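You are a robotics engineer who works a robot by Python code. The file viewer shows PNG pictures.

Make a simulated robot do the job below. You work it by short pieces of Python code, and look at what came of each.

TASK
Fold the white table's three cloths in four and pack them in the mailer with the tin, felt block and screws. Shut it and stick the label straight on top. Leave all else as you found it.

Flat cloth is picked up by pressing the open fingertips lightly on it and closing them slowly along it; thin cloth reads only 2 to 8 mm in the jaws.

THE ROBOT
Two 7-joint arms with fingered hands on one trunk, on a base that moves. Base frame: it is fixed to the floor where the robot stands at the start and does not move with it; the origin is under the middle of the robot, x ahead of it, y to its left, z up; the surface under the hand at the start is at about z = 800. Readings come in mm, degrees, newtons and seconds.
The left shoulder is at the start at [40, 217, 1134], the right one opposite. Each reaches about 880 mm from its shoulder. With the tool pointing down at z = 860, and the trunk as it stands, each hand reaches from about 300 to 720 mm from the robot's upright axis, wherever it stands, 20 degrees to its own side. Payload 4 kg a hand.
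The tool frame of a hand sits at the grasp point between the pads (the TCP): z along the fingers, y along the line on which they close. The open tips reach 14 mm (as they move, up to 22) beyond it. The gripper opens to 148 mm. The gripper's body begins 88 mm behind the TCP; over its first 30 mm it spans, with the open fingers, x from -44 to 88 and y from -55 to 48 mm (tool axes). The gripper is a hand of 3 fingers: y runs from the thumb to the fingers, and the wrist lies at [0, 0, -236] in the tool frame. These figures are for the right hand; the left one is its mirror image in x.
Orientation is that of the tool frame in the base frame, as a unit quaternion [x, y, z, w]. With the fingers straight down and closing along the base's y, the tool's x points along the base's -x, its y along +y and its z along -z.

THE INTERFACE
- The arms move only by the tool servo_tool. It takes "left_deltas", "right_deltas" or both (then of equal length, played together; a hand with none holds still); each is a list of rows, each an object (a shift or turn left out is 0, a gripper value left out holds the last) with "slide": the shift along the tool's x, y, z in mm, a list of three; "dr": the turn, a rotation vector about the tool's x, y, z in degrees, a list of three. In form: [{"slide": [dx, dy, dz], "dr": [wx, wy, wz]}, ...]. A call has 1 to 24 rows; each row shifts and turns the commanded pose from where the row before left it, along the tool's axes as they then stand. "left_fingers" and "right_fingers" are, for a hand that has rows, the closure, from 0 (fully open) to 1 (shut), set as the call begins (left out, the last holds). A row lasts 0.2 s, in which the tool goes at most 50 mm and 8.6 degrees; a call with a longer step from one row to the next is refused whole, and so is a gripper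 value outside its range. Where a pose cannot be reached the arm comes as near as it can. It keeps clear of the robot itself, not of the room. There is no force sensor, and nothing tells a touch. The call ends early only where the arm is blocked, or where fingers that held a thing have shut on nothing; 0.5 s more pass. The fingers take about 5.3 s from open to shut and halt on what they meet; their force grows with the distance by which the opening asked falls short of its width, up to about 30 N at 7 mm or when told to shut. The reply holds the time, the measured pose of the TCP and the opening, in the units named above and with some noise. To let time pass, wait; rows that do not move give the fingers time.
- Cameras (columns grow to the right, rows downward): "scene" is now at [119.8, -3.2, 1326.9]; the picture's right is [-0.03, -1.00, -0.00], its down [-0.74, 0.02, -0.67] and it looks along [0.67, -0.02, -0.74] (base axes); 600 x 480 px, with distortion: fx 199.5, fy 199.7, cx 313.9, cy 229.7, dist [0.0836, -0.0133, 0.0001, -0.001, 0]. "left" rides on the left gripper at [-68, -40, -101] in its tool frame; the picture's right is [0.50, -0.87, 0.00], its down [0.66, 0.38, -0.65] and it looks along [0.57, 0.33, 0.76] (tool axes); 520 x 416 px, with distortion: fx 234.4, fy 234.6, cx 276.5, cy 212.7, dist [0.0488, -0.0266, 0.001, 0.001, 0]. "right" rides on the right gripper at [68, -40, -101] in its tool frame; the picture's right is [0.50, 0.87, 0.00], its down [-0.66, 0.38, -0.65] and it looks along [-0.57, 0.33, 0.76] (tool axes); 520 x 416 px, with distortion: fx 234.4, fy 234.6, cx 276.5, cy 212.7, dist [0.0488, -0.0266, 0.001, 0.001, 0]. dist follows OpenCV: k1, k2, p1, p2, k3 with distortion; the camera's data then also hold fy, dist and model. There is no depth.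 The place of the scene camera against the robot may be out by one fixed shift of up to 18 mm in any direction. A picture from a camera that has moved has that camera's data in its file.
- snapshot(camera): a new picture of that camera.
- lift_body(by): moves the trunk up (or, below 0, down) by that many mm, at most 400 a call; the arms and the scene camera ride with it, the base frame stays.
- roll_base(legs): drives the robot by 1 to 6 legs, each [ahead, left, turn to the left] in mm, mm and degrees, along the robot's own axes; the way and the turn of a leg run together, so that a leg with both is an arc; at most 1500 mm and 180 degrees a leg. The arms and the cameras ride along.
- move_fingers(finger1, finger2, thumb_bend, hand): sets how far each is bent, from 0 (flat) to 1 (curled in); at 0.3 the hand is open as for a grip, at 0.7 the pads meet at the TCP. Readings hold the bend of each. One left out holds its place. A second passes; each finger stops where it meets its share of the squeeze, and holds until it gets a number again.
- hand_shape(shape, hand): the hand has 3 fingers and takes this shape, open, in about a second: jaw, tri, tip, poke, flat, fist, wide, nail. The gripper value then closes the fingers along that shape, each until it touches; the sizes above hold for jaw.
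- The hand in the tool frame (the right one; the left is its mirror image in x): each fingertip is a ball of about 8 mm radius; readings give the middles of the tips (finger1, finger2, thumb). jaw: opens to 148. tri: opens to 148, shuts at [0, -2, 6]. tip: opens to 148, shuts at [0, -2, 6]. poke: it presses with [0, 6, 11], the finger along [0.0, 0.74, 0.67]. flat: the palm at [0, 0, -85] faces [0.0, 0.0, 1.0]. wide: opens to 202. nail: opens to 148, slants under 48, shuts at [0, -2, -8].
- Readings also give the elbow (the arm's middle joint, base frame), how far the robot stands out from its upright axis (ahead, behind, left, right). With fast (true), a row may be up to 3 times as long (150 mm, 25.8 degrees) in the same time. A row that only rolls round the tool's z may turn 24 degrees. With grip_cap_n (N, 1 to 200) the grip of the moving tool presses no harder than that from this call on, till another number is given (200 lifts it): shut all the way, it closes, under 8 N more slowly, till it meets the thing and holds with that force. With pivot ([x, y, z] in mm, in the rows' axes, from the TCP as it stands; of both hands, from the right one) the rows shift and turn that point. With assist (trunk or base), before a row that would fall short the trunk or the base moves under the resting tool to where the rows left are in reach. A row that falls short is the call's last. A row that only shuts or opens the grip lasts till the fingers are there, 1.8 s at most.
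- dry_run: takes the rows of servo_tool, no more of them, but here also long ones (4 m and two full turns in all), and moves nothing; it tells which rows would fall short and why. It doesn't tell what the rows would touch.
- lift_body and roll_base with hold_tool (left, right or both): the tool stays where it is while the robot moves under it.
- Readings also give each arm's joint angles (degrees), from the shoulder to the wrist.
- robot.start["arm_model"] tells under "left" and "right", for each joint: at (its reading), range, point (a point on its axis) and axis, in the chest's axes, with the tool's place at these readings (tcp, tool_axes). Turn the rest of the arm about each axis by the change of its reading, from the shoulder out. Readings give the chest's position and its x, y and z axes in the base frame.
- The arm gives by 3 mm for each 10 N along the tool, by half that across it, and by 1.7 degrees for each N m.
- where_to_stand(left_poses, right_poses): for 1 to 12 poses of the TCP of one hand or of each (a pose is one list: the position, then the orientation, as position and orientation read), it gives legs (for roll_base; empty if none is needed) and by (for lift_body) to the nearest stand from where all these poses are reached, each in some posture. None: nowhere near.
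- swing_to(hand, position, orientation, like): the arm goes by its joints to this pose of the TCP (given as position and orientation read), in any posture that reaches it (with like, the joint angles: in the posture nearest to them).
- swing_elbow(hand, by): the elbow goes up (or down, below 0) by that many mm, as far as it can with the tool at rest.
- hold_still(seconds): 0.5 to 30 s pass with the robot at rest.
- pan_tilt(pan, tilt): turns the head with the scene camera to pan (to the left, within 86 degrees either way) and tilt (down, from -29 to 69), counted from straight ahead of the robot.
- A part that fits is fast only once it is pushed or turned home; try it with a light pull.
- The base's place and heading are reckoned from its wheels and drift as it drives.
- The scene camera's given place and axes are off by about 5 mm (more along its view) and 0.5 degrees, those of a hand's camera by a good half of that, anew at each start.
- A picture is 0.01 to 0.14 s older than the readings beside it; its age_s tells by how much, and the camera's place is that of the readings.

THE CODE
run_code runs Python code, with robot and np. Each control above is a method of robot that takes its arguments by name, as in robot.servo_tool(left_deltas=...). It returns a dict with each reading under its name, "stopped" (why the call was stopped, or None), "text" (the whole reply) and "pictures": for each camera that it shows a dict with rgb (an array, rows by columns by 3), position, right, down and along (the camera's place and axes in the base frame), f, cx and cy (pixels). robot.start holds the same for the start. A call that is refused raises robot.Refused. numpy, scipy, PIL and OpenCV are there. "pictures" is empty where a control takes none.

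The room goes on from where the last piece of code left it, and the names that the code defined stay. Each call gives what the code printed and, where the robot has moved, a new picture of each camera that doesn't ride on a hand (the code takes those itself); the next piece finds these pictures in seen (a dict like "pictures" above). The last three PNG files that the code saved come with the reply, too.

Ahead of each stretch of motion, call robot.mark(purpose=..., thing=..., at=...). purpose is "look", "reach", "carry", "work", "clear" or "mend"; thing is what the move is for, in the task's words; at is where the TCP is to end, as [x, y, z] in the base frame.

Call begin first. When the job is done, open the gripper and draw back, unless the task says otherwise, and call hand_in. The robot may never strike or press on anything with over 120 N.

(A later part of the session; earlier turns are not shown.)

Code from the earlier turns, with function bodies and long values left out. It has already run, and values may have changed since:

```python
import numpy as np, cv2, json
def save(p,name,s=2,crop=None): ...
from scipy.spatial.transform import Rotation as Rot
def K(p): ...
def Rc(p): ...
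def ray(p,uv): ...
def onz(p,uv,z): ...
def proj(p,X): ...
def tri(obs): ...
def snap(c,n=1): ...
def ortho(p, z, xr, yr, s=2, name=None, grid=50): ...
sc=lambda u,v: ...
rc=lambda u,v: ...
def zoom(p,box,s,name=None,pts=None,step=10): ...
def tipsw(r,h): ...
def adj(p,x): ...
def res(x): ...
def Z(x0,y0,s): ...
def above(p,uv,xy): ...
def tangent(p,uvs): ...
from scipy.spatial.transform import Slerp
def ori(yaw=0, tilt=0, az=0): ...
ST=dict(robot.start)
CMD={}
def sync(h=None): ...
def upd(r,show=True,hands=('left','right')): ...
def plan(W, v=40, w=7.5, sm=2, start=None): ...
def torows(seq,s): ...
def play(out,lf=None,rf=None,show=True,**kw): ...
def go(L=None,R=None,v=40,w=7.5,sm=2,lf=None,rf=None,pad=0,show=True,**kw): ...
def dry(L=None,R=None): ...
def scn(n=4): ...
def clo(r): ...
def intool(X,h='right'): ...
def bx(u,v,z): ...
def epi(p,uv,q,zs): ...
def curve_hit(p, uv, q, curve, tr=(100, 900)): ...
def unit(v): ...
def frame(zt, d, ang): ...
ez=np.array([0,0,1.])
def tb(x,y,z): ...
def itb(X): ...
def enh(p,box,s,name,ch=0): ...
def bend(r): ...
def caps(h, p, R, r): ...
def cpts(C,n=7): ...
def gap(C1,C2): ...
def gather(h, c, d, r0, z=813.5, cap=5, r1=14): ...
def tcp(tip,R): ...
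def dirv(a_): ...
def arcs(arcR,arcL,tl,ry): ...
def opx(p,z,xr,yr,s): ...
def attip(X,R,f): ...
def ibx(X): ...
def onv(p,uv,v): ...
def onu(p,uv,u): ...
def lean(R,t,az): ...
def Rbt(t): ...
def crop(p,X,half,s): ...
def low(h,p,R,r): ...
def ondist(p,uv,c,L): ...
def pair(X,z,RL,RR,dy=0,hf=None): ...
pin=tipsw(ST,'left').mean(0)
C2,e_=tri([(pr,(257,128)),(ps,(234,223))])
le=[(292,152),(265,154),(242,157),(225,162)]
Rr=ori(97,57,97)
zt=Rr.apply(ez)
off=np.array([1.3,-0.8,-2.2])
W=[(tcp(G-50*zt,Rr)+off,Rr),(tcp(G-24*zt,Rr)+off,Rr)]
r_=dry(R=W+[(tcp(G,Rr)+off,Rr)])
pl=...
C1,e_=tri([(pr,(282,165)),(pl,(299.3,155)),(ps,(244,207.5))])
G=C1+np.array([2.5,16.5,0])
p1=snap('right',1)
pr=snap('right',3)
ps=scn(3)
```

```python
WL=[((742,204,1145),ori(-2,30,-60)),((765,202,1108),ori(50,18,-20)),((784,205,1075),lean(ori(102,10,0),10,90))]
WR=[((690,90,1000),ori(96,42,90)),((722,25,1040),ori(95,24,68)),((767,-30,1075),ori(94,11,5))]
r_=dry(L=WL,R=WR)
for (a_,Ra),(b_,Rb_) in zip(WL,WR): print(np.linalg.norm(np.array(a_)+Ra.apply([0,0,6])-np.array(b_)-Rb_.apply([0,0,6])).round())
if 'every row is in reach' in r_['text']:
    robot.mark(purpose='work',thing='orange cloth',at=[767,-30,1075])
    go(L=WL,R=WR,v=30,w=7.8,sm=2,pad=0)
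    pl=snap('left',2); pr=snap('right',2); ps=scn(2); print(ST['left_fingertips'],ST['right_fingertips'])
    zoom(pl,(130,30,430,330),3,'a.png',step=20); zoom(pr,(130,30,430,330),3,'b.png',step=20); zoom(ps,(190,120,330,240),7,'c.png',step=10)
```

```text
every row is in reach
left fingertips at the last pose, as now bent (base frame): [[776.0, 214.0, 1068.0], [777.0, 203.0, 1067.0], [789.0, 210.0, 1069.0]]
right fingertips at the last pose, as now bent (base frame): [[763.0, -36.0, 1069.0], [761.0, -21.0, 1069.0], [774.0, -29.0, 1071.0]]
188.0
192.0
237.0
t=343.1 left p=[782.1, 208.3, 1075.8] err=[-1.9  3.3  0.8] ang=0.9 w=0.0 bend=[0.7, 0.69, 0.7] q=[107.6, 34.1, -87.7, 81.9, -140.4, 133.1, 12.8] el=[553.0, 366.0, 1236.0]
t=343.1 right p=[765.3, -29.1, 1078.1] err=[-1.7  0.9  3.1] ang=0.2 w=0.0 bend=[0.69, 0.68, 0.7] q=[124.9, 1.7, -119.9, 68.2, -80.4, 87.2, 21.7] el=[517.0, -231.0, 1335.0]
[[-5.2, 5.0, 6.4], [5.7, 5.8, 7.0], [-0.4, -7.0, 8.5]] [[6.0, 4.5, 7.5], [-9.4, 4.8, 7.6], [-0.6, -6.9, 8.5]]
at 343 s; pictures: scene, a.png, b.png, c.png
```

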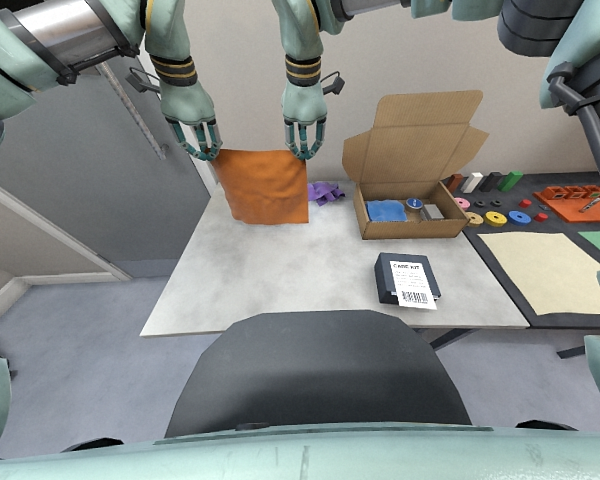

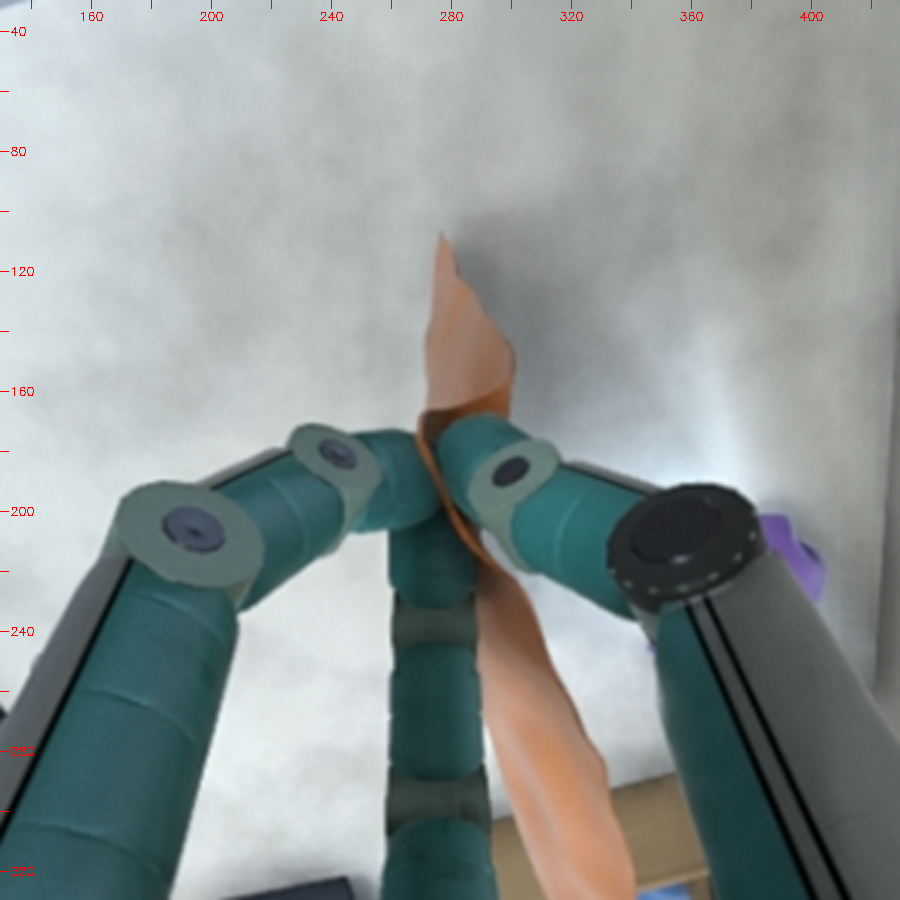

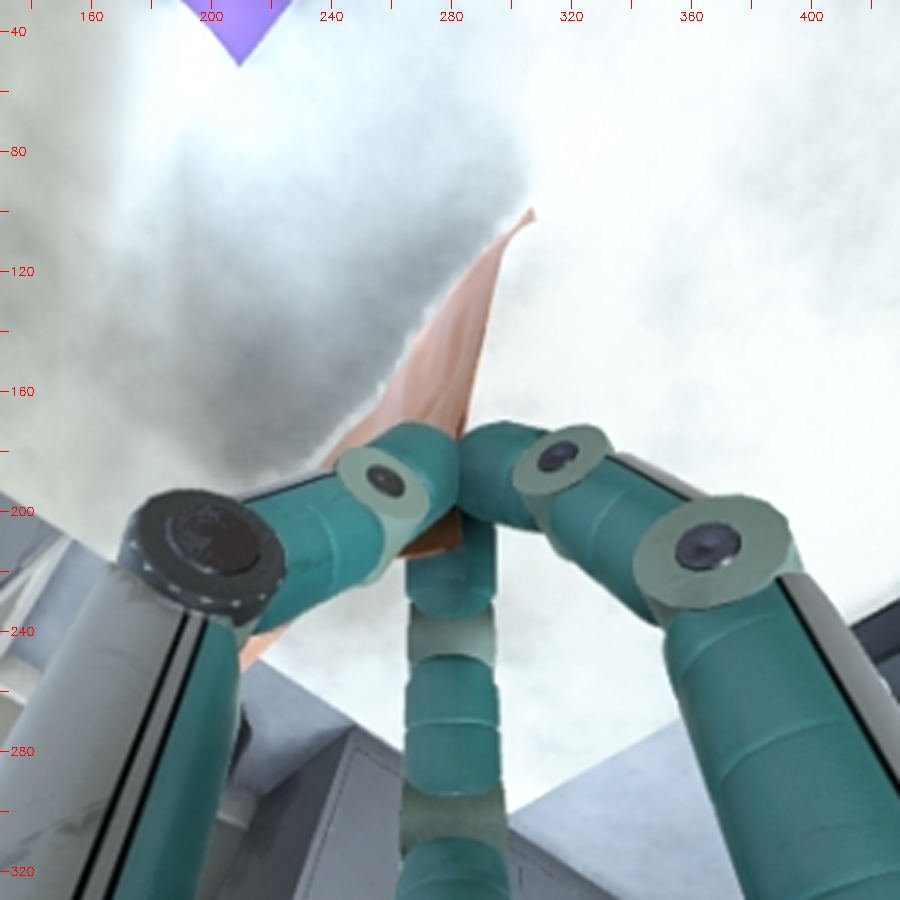

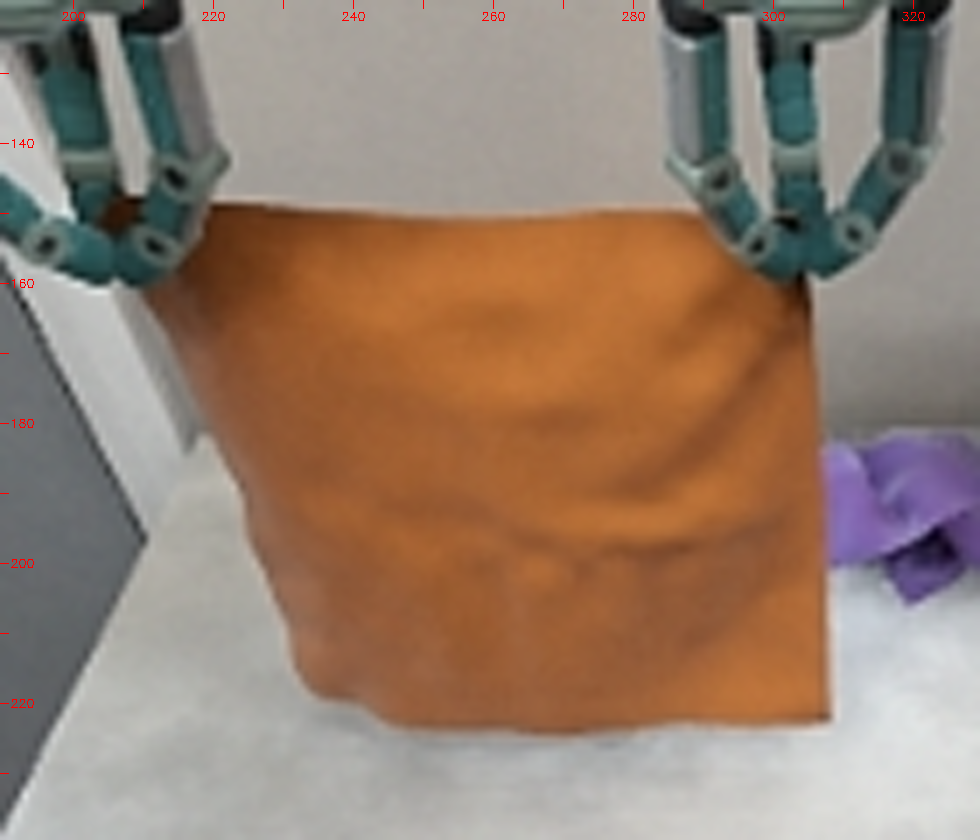

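```python
mid0=(CMD['left'][0]+CMD['right'][0])/2; mid0[2]=0
half=120
RL0=CMD['left'][1]; RR0=CMD['right'][1]
RL1=lean(ori(100,2,0),13,88); RR1=ori(90,2,0)
sl=Slerp([0,1],Rot.concatenate([RL0,RL1])); sr=Slerp([0,1],Rot.concatenate([RR0,RR1]))
PP=[pair(X,z,sl(f),sr(f)) for X,z,f in [(768,1061,0.05),(738,1040,0.2),(690,998,0.4),(620,931,0.75),(566,881,1)]]
WL=[a_ for a_,b_ in PP]; WR=[b_ for a_,b_ in PP]
r_=dry(L=WL,R=WR)
if 'every row is in reach' in r_['text']:
    go(L=WL,R=WR,v=[12,16,20,22,20],sm=2)
    pl=snap('left',3); pr=snap('right',3); ps=scn(4); print(ST['left_fingertips'],ST['right_fingertips'])
    ortho(pl,801.5,(560,820),(-80,270),3,'a.png',grid=20); ortho(pr,801.5,(560,820),(-80,270),3,'b.png',grid=20); ortho(ps,801.5,(560,820),(-80,270),3,'c.png',grid=20)
```

```text
every row is in reach
left fingertips at the last pose, as now bent (base frame): [[567.0, 226.0, 877.0], [568.0, 215.0, 874.0], [580.0, 224.0, 874.0]]
right fingertips at the last pose, as now bent (base frame): [[554.0, -23.0, 874.0], [553.0, -8.0, 874.0], [565.0, -17.0, 875.0]]
t=347.7 left p=[572.1, 220.6, 882.8] err=[-3.5 -1.5  1.8] ang=1.3 w=0.0 bend=[0.7, 0.69, 0.7] q=[84.3, 49.0, -88.1, 132.3, -143.9, 129.3, 51.0] el=[515.0, 445.0, 1114.0]
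t=347.7 right p=[557.6, -17.7, 883.1] err=[-0.9 -0.5  2.1] ang=0.5 w=0.0 bend=[0.69, 0.68, 0.7] q=[116.2, 3.2, -122.9, 117.1, -96.5, 61.4, 82.9] el=[543.0, -243.0, 1287.0]
[[-5.2, 5.0, 6.4], [5.7, 5.8, 7.0], [-0.4, -7.0, 8.5]] [[6.0, 4.5, 7.5], [-9.4, 4.8, 7.6], [-0.6, -6.9, 8.5]]
at 348 s; pictures: scene, a.png, b.png, c.png
```

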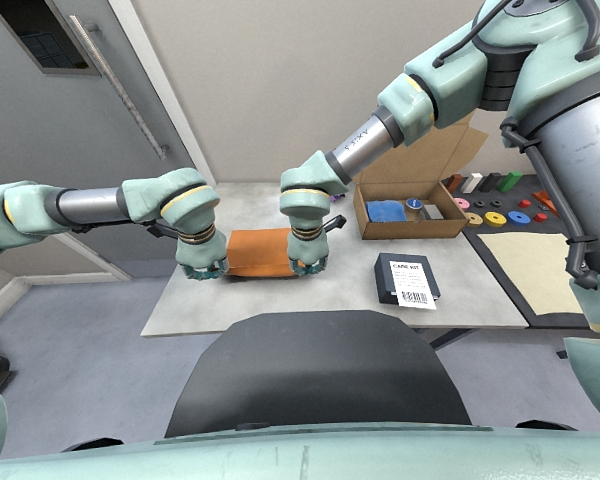

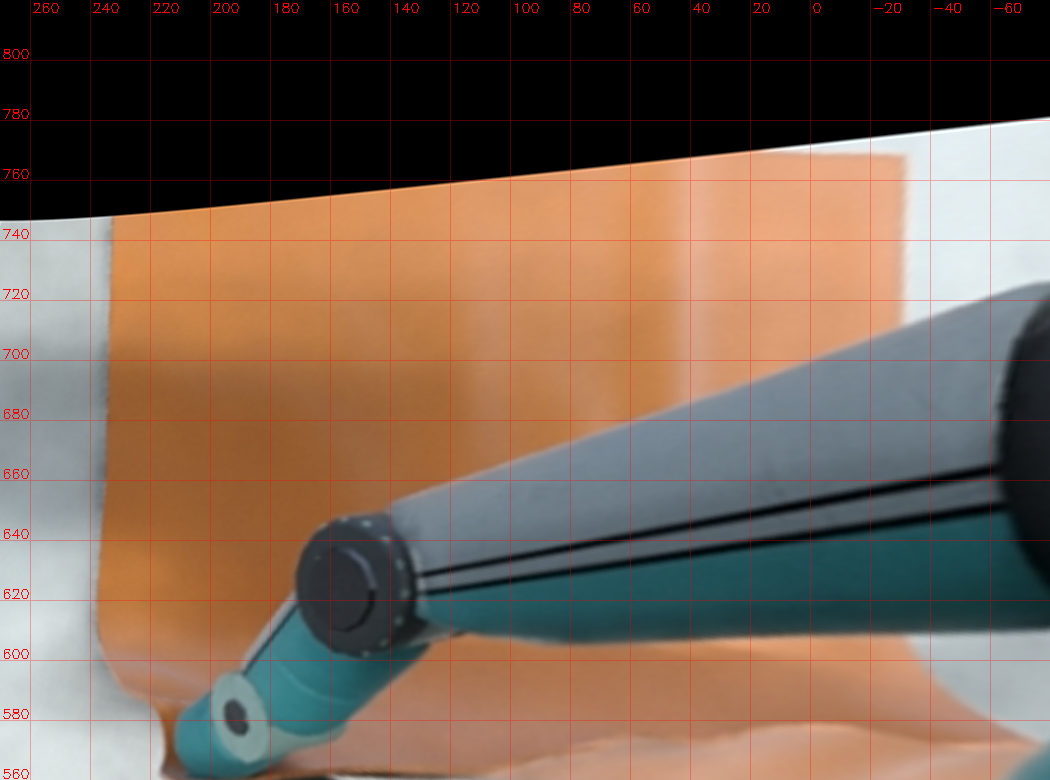

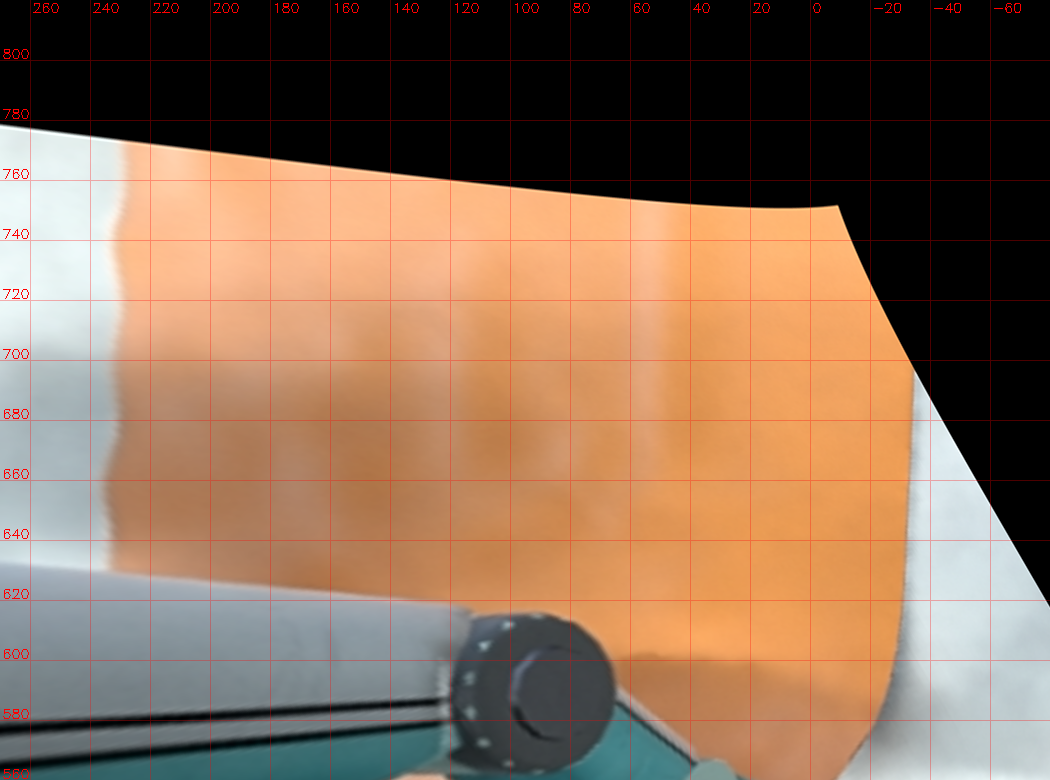

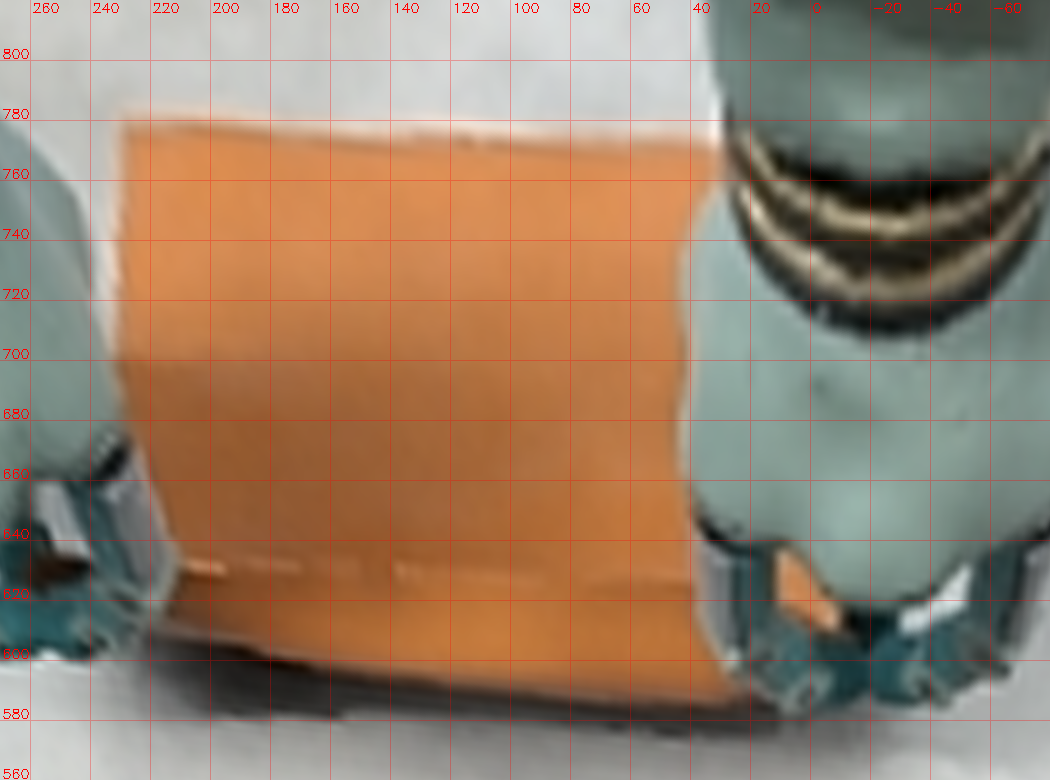

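```python
TL=np.array([758,212,0.]); TR=np.array([749,-30,0.])
offL=np.array([3,0,-1.5]); offR=np.array([1,-0.7,-2.3])
fx=unit(np.cross(unit(TL-TR),ez))
WL=[];WR=[]
for s,h,t in [(-138,92,2),(-85,84,6),(-45,66,10),(-16,45,13),(-3,30,15),(0,22,15)]:
    RL=lean(lean(ori(100),13,88),t,177); RR=lean(ori(90),t,177)
    WL.append((tcp(TL+s*fx+(794+h)*ez,RL)+offL,RL)); WR.append((tcp(TR+s*fx+(794+h)*ez,RR)+offR,RR))
r_=dry(L=WL,R=WR)
if 'every row is in reach' in r_['text']:
    go(L=WL,R=WR,v=[20,20,18,14,10,7],sm=2)
    pl=snap('left',3); pr=snap('right',3); ps=scn(4)
    zoom(pl,(100,100,420,380),3,'a.png',step=20); zoom(pr,(100,100,420,380),3,'b.png',step=20); ortho(ps,805,(580,820),(-80,270),3,'c.png',grid=20)
```

```text
every row is in reach
left fingertips at the last pose, as now bent (base frame): [[752.0, 216.0, 818.0], [752.0, 206.0, 814.0], [764.0, 214.0, 811.0]]
right fingertips at the last pose, as now bent (base frame): [[745.0, -37.0, 815.0], [744.0, -22.0, 816.0], [756.0, -30.0, 812.0]]
t=352.1 left p=[759.5, 210.3, 820.9] err=[-3.  -0.3  0.8] ang=1.0 w=0.0 bend=[0.71, 0.69, 0.7] q=[84.1, 25.2, -96.9, 61.9, -132.9, 121.9, 7.9] el=[586.0, 313.0, 1100.0]
t=352.1 right p=[751.3, -31.1, 821.7] err=[-0.3 -0.3  2.2] ang=0.4 w=0.0 bend=[0.69, 0.68, 0.7] q=[90.5, -9.1, -123.7, 34.5, -83.0, 100.6, 1.7] el=[570.0, -167.0, 1125.0]
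at 352 s; pictures: scene, a.png, b.png, c.png
```

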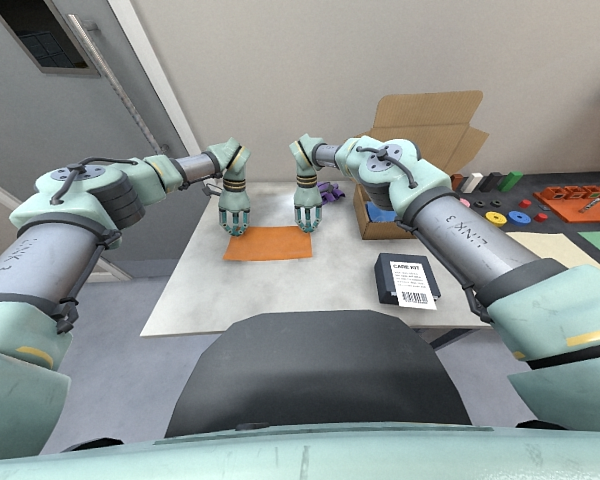

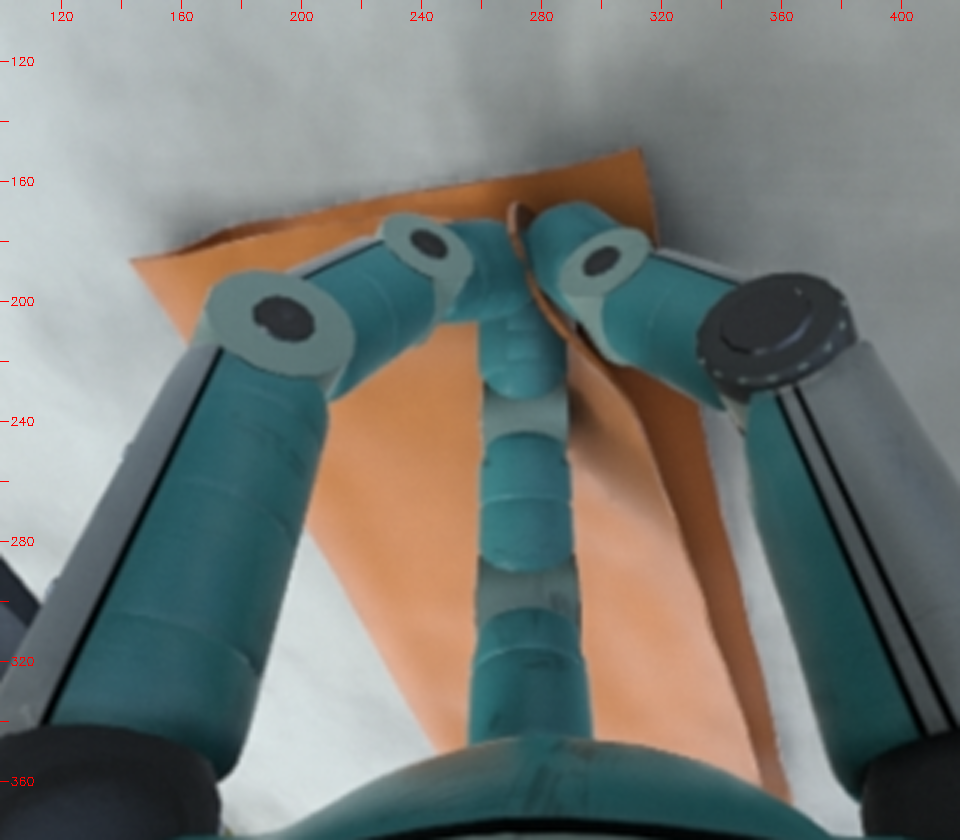

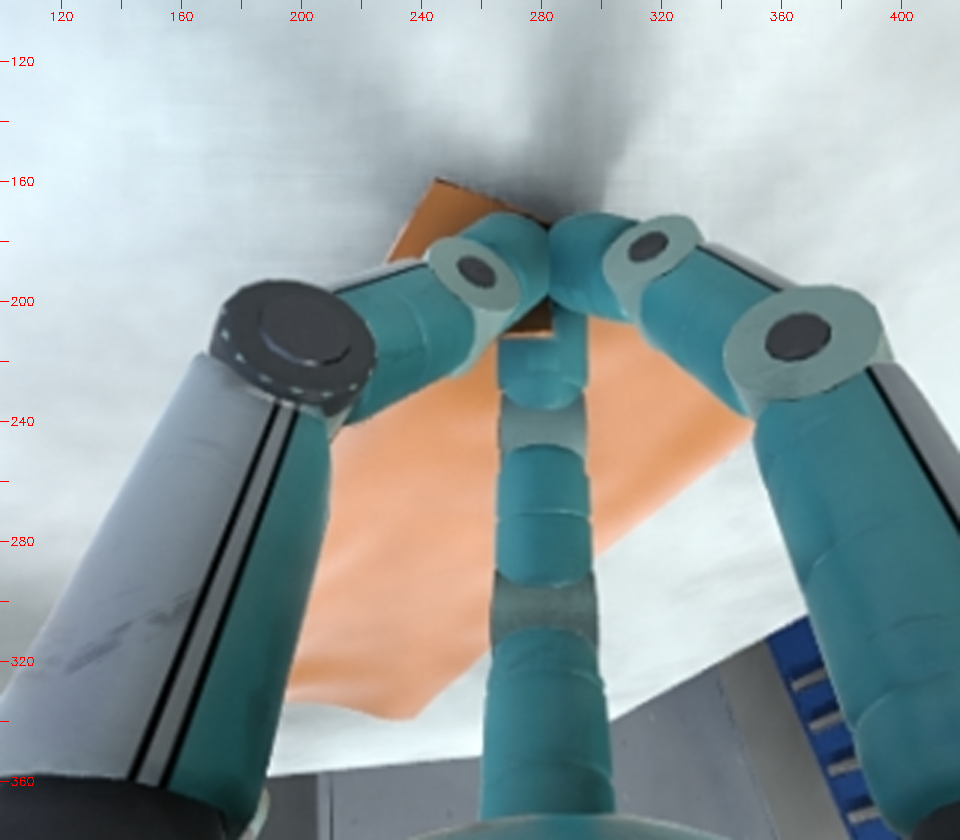

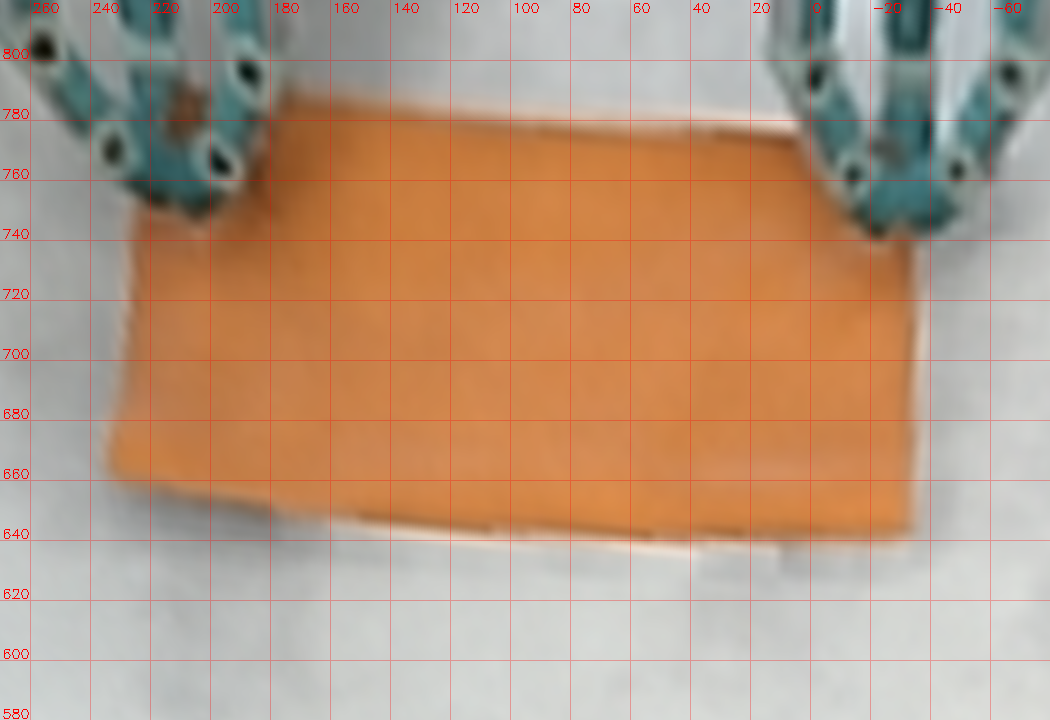

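```python
robot.mark(purpose='clear',thing='orange cloth',at=[757,-30,867])
pL,RL=CMD['left']; pR,RR=CMD['right']
go(L=[(pL+np.array([2,1,2]),None),(pL+np.array([5,3,12]),None),(pL+np.array([7,6,34]),None)],R=[(pR+np.array([2,0,2]),None),(pR+np.array([5,0,12]),None),(pR+np.array([6,0,34]),None)],v=[1.2,5,12],sm=0,lf=clo(22),rf=clo(22),grip_cap_n=200)
Rg=ori(177); c=np.array([706,68,0.])
robot.mark(purpose='reach',thing='orange cloth',at=[706,68,811])
go(L=[((775,240,895),ori(92,6,120)),((795,275,910),ori(75,8,-90))],R=[((735,10,875),ori(130,7,177)),(c+848*ez,Rg)],v=24,w=8,sm=2,rf=clo(12))
pl=snap('left',3); pr=snap('right',3); ps=scn(4)
ortho(pl,803,(580,820),(-80,270),3,'a.png',grid=20); ortho(pr,803,(580,820),(-80,270),3,'b.png',grid=20); ortho(ps,805,(580,820),(-80,270),3,'c.png',grid=20)
```

```text
t=353.9 left p=[766.5, 217.5, 855.1] err=[-3.   0.9  1. ] ang=1.1 w=28.7 bend=[0.62, 0.63, 0.62] q=[88.2, 25.6, -98.6, 61.2, -131.8, 124.7, 4.6] el=[587.0, 315.0, 1124.0]
t=353.9 right p=[757.5, -30.7, 856.7] err=[-0.1  0.1  3.2] ang=0.3 w=29.4 bend=[0.62, 0.62, 0.62] q=[93.5, -9.7, -124.0, 32.6, -82.9, 105.2, -1.5] el=[569.0, -163.0, 1144.0]
t=357.8 left p=[791.5, 276.6, 909.4] err=[-3.5  1.6 -0.6] ang=0.8 w=28.7 bend=[0.62, 0.63, 0.62] q=[88.1, 45.0, -84.6, 72.0, -120.1, 108.0, -18.0] el=[532.0, 425.0, 1132.0]
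t=357.8 right p=[705.6, 67.8, 850.8] err=[-0.4 -0.2  2.8] ang=0.5 w=8.0 bend=[0.68, 0.68, 0.68] q=[99.4, -9.8, -117.3, 66.4, -92.3, 80.5, -43.9] el=[566.0, -160.0, 1183.0]
at 358 s; pictures: scene, a.png, b.png, c.png
```

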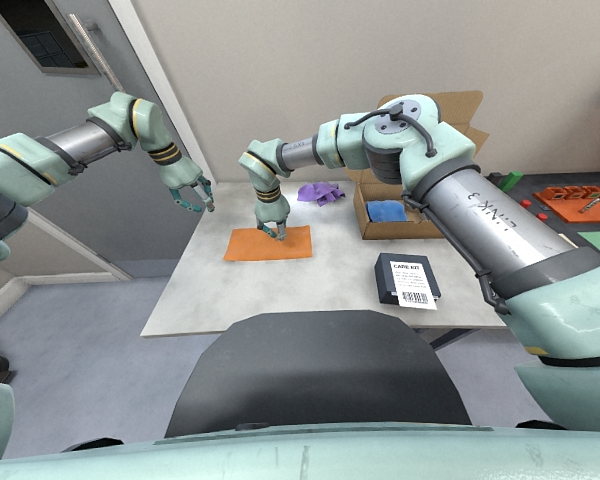

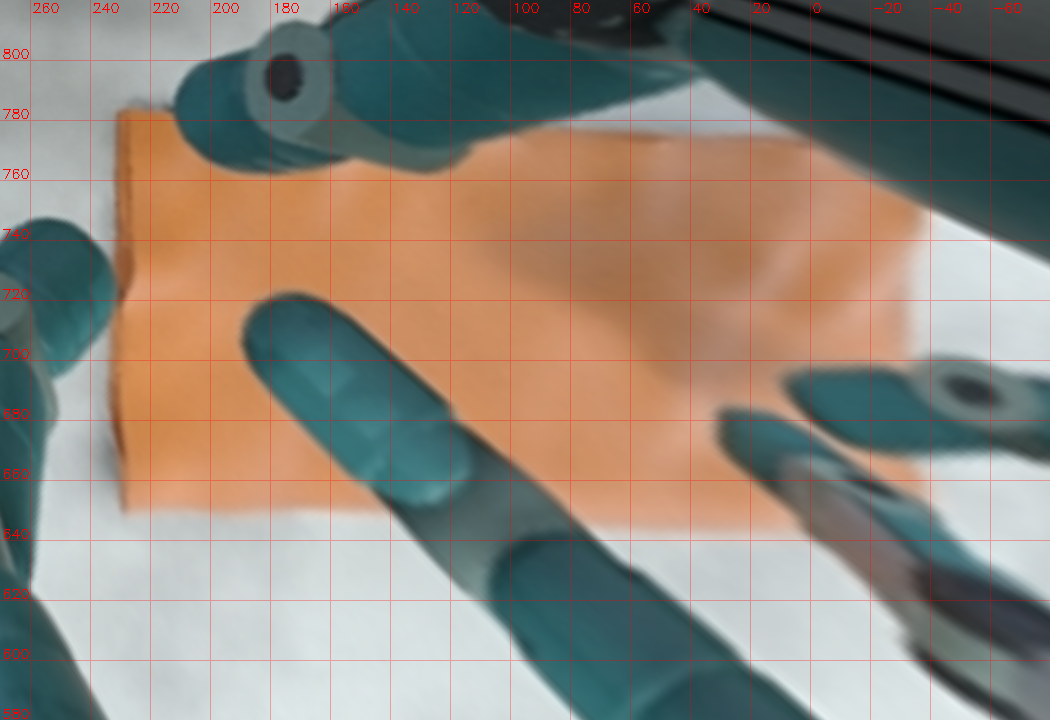

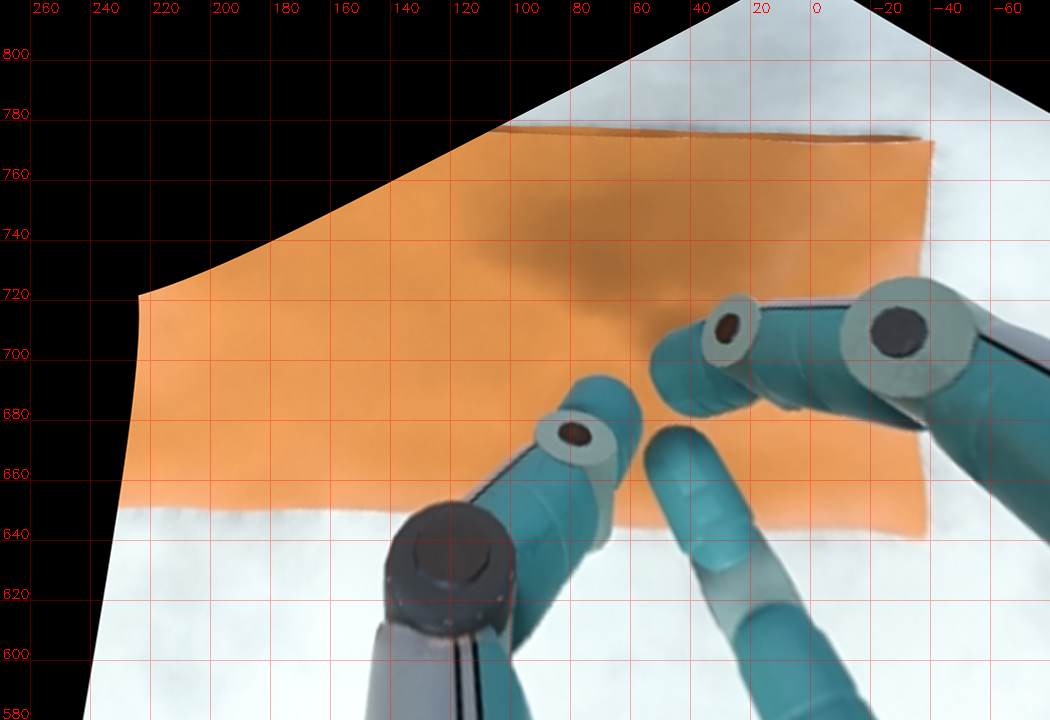

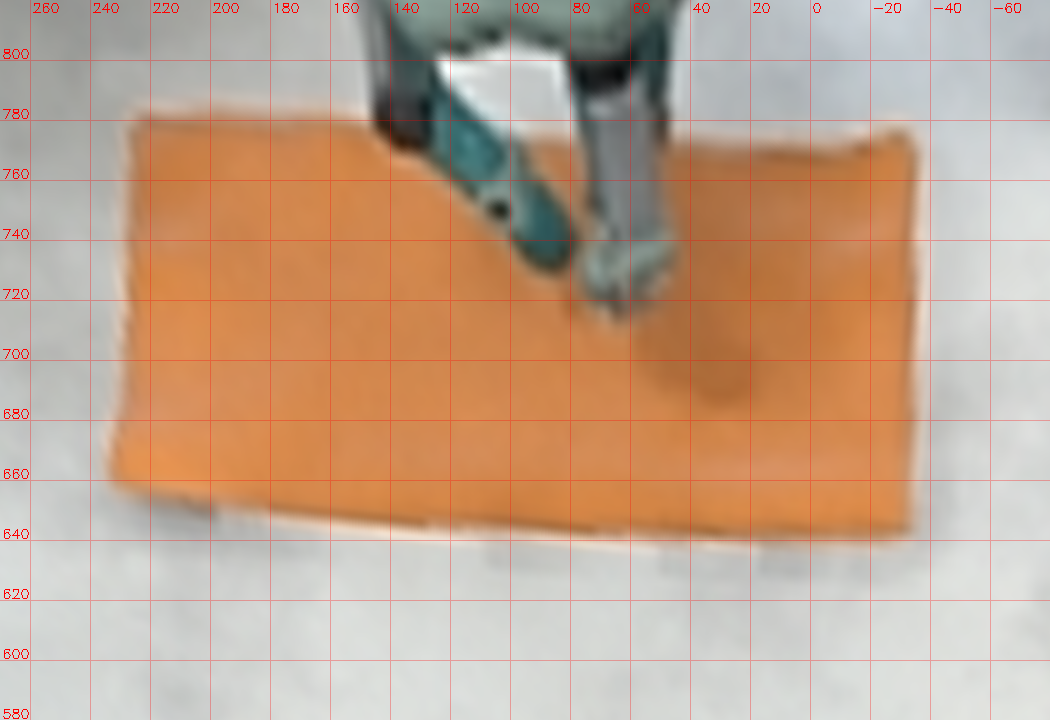

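```python
upd(robot.move_fingers(thumb_bend=bend(69),hand='right'),hands=['right']); print(ST['right_fingertips'])
robot.mark(purpose='work',thing='orange cloth',at=[710,66,811])
c=np.array([710.5,65.5,0.])
go(R=[(c+811.3*ez,ori(178))],v=11,sm=1,grip_cap_n=9); print(tipsw(ST,'right'))
upd(robot.move_fingers(thumb_bend=bend(44),hand='right'),hands=['right']); print(ST['right_fingertips'])
p1=snap('right',1)
upd(robot.move_fingers(thumb_bend=bend(22),hand='right'),hands=['right']); print(ST['right_fingertips'])
pr=snap('right',3); pl=snap('left',3)
zoom(p1,(100,0,460,330),3,'a.png',step=20); zoom(pr,(100,0,460,330),3,'b.png',step=20); zoom(pl,(230,150,410,340),5,'c.png',step=10)
```

```text
t=358.7 right p=[705.5, 67.8, 850.6] err=[-0.5 -0.2  2.6] ang=0.5 w=59.1 bend=[0.68, 0.68, 0.43] q=[99.4, -9.8, -117.3, 66.4, -92.3, 80.5, -43.9] el=[566.0, -160.0, 1183.0]
[[9.9, 6.4, 6.8], [-9.7, 6.0, 5.6], [0.7, -67.1, 6.9]]
t=360.1 right p=[710.3, 65.0, 816.1] err=[-0.2 -0.5  4.8] ang=0.2 w=64.8 bend=[0.68, 0.68, 0.37] q=[95.3, -10.3, -118.6, 63.5, -93.4, 78.1, -45.3] el=[568.0, -158.0, 1157.0]
[[720.   58.3 809.3]
 [700.4  59.3 810.5]
 [713.1 138.  809.4]]
t=361.5 right p=[710.7, 65.8, 816.0] err=[0.2 0.3 4.7] ang=0.5 w=39.9 bend=[0.68, 0.68, 0.49] q=[95.2, -10.2, -118.5, 63.6, -93.4, 77.8, -45.3] el=[568.0, -159.0, 1157.0]
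[[9.9, 6.4, 6.8], [-10.0, 6.3, 5.9], [-0.4, -48.2, 7.6]]
t=362.9 right p=[710.8, 66.0, 816.2] err=[0.3 0.5 4.9] ang=0.5 w=18.5 bend=[0.68, 0.68, 0.61] q=[95.2, -10.1, -118.5, 63.6, -93.4, 77.8, -45.2] el=[568.0, -159.0, 1157.0]
[[9.9, 6.4, 6.8], [-9.9, 5.4, 5.9], [-0.1, -26.7, 5.6]]
at 363 s; pictures: scene, a.png, b.png, c.png
```

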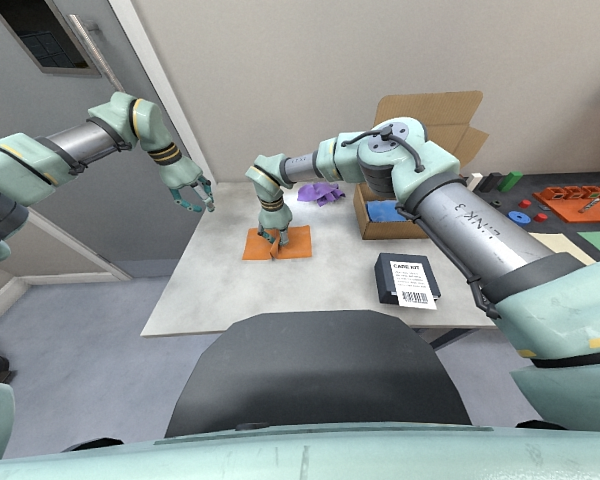

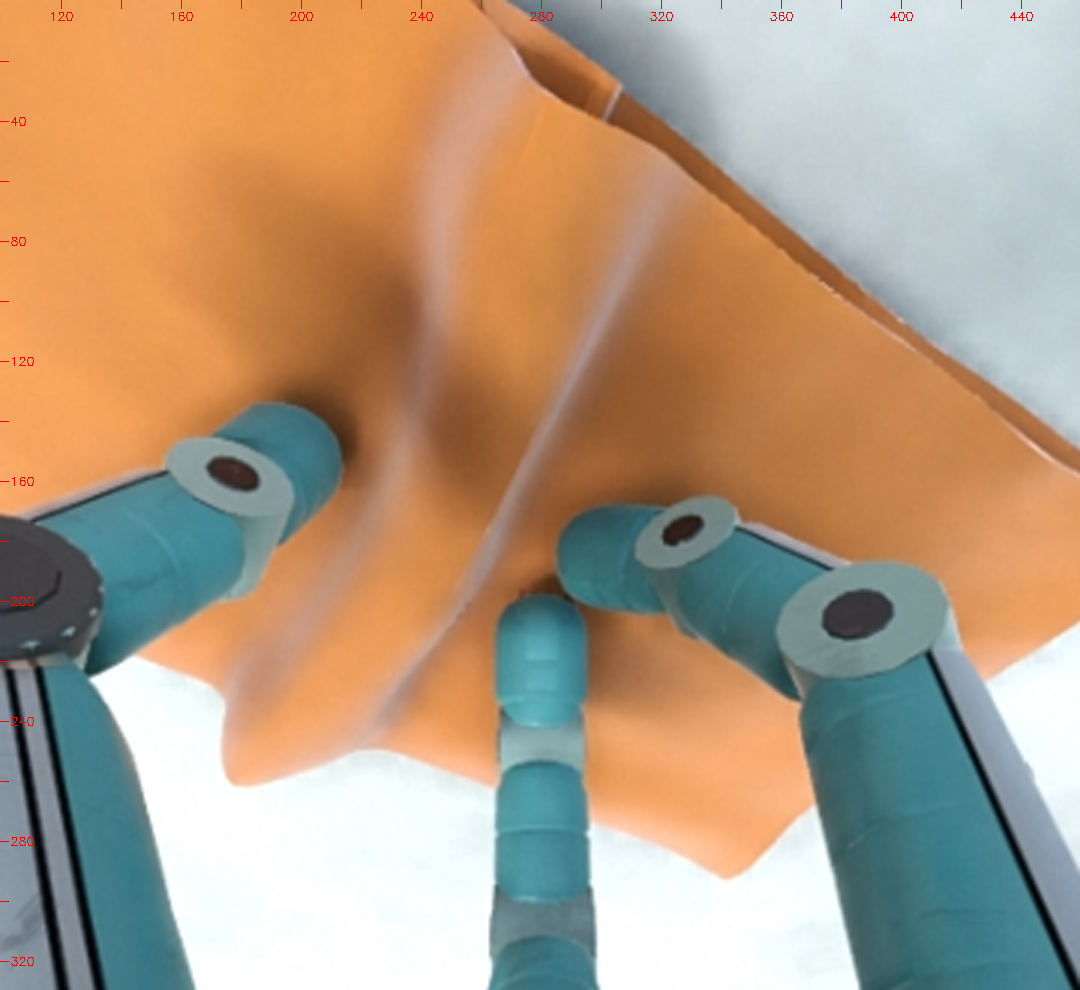

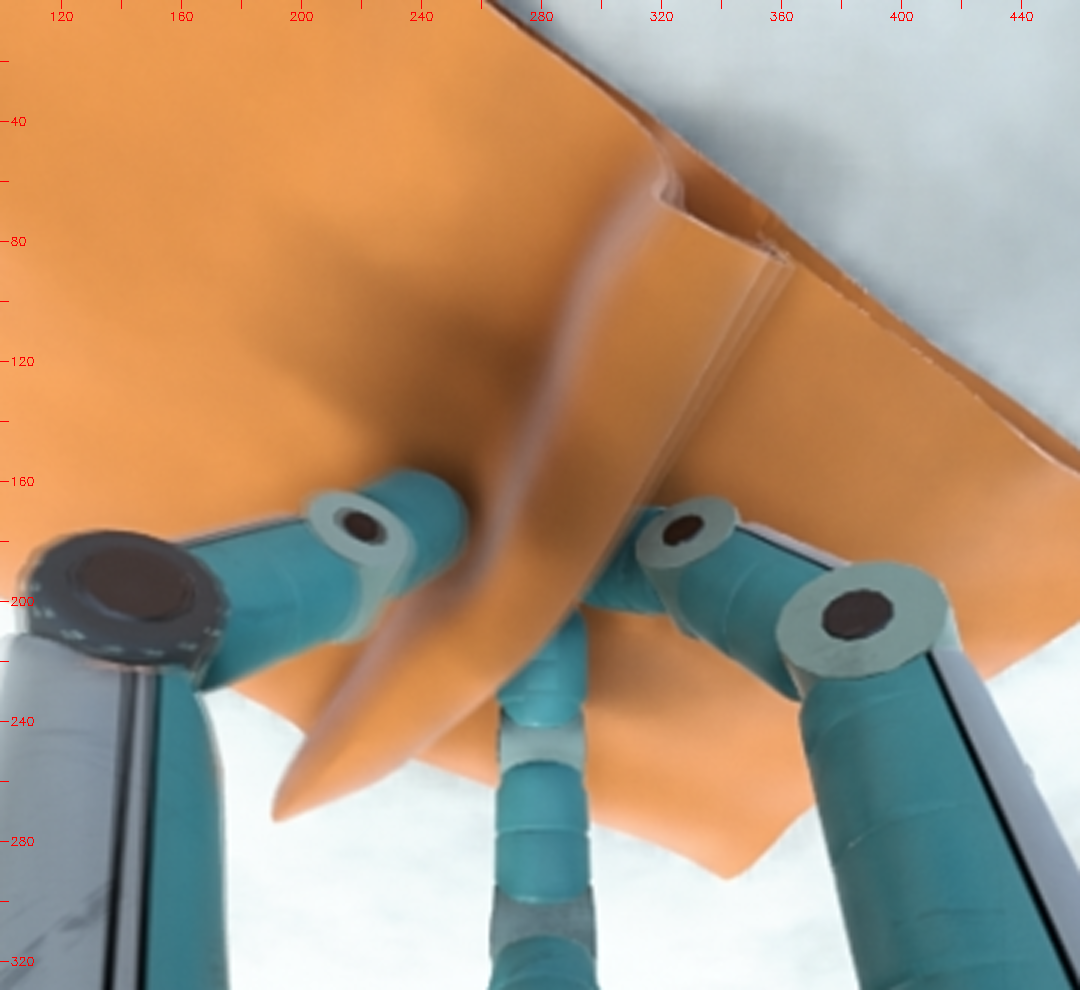

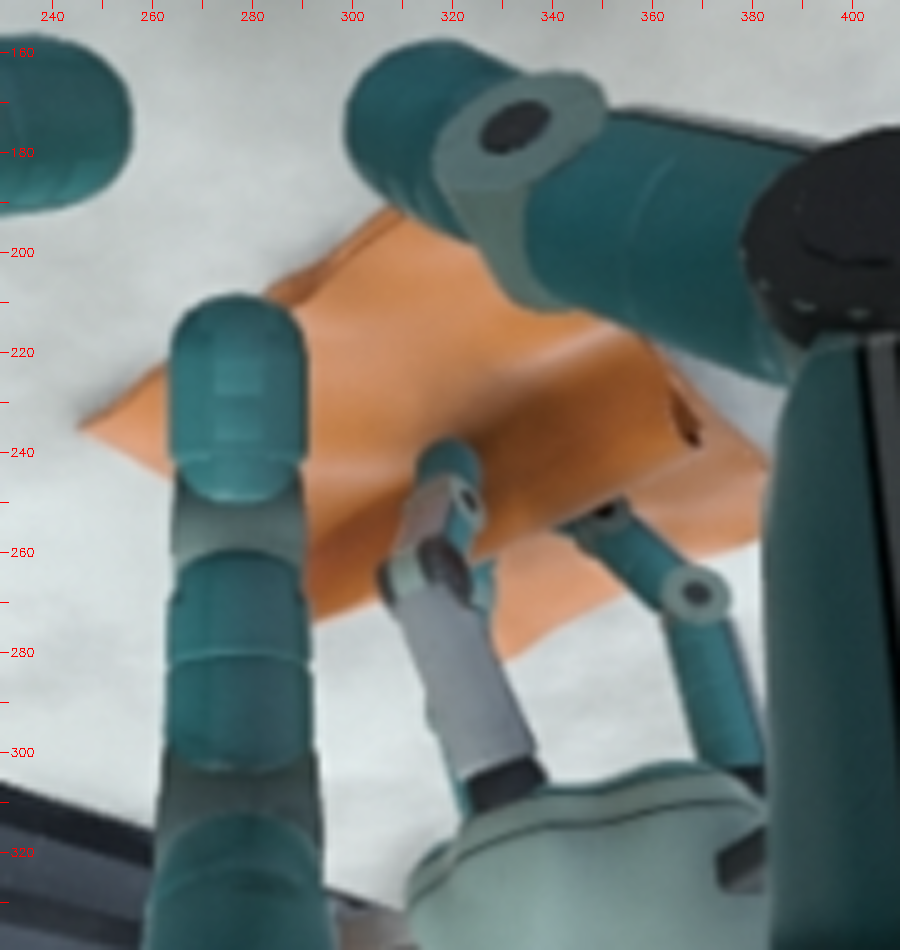

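```python
pr=snap('right',5); pl=snap('left',5); ps=scn(4)
zoom(pr,(290,30,400,120),10,'a.png',step=10); zoom(pl,(340,205,395,260),16,'b.png',step=5); zoom(ps,(240,215,320,270),13,'c.png',step=5)
print(pr['position'],pl['position'])
r=robot.snapshot(camera='right'); print({k:v for k,v in r.items() if k not in('pictures','text')})
```

```text
[779.8 102.5 916.7] [ 846.8  347.7 1002.6]
{'stopped': None, 'taken': ''}
at 363 s; pictures: a.png, b.png, c.png
```

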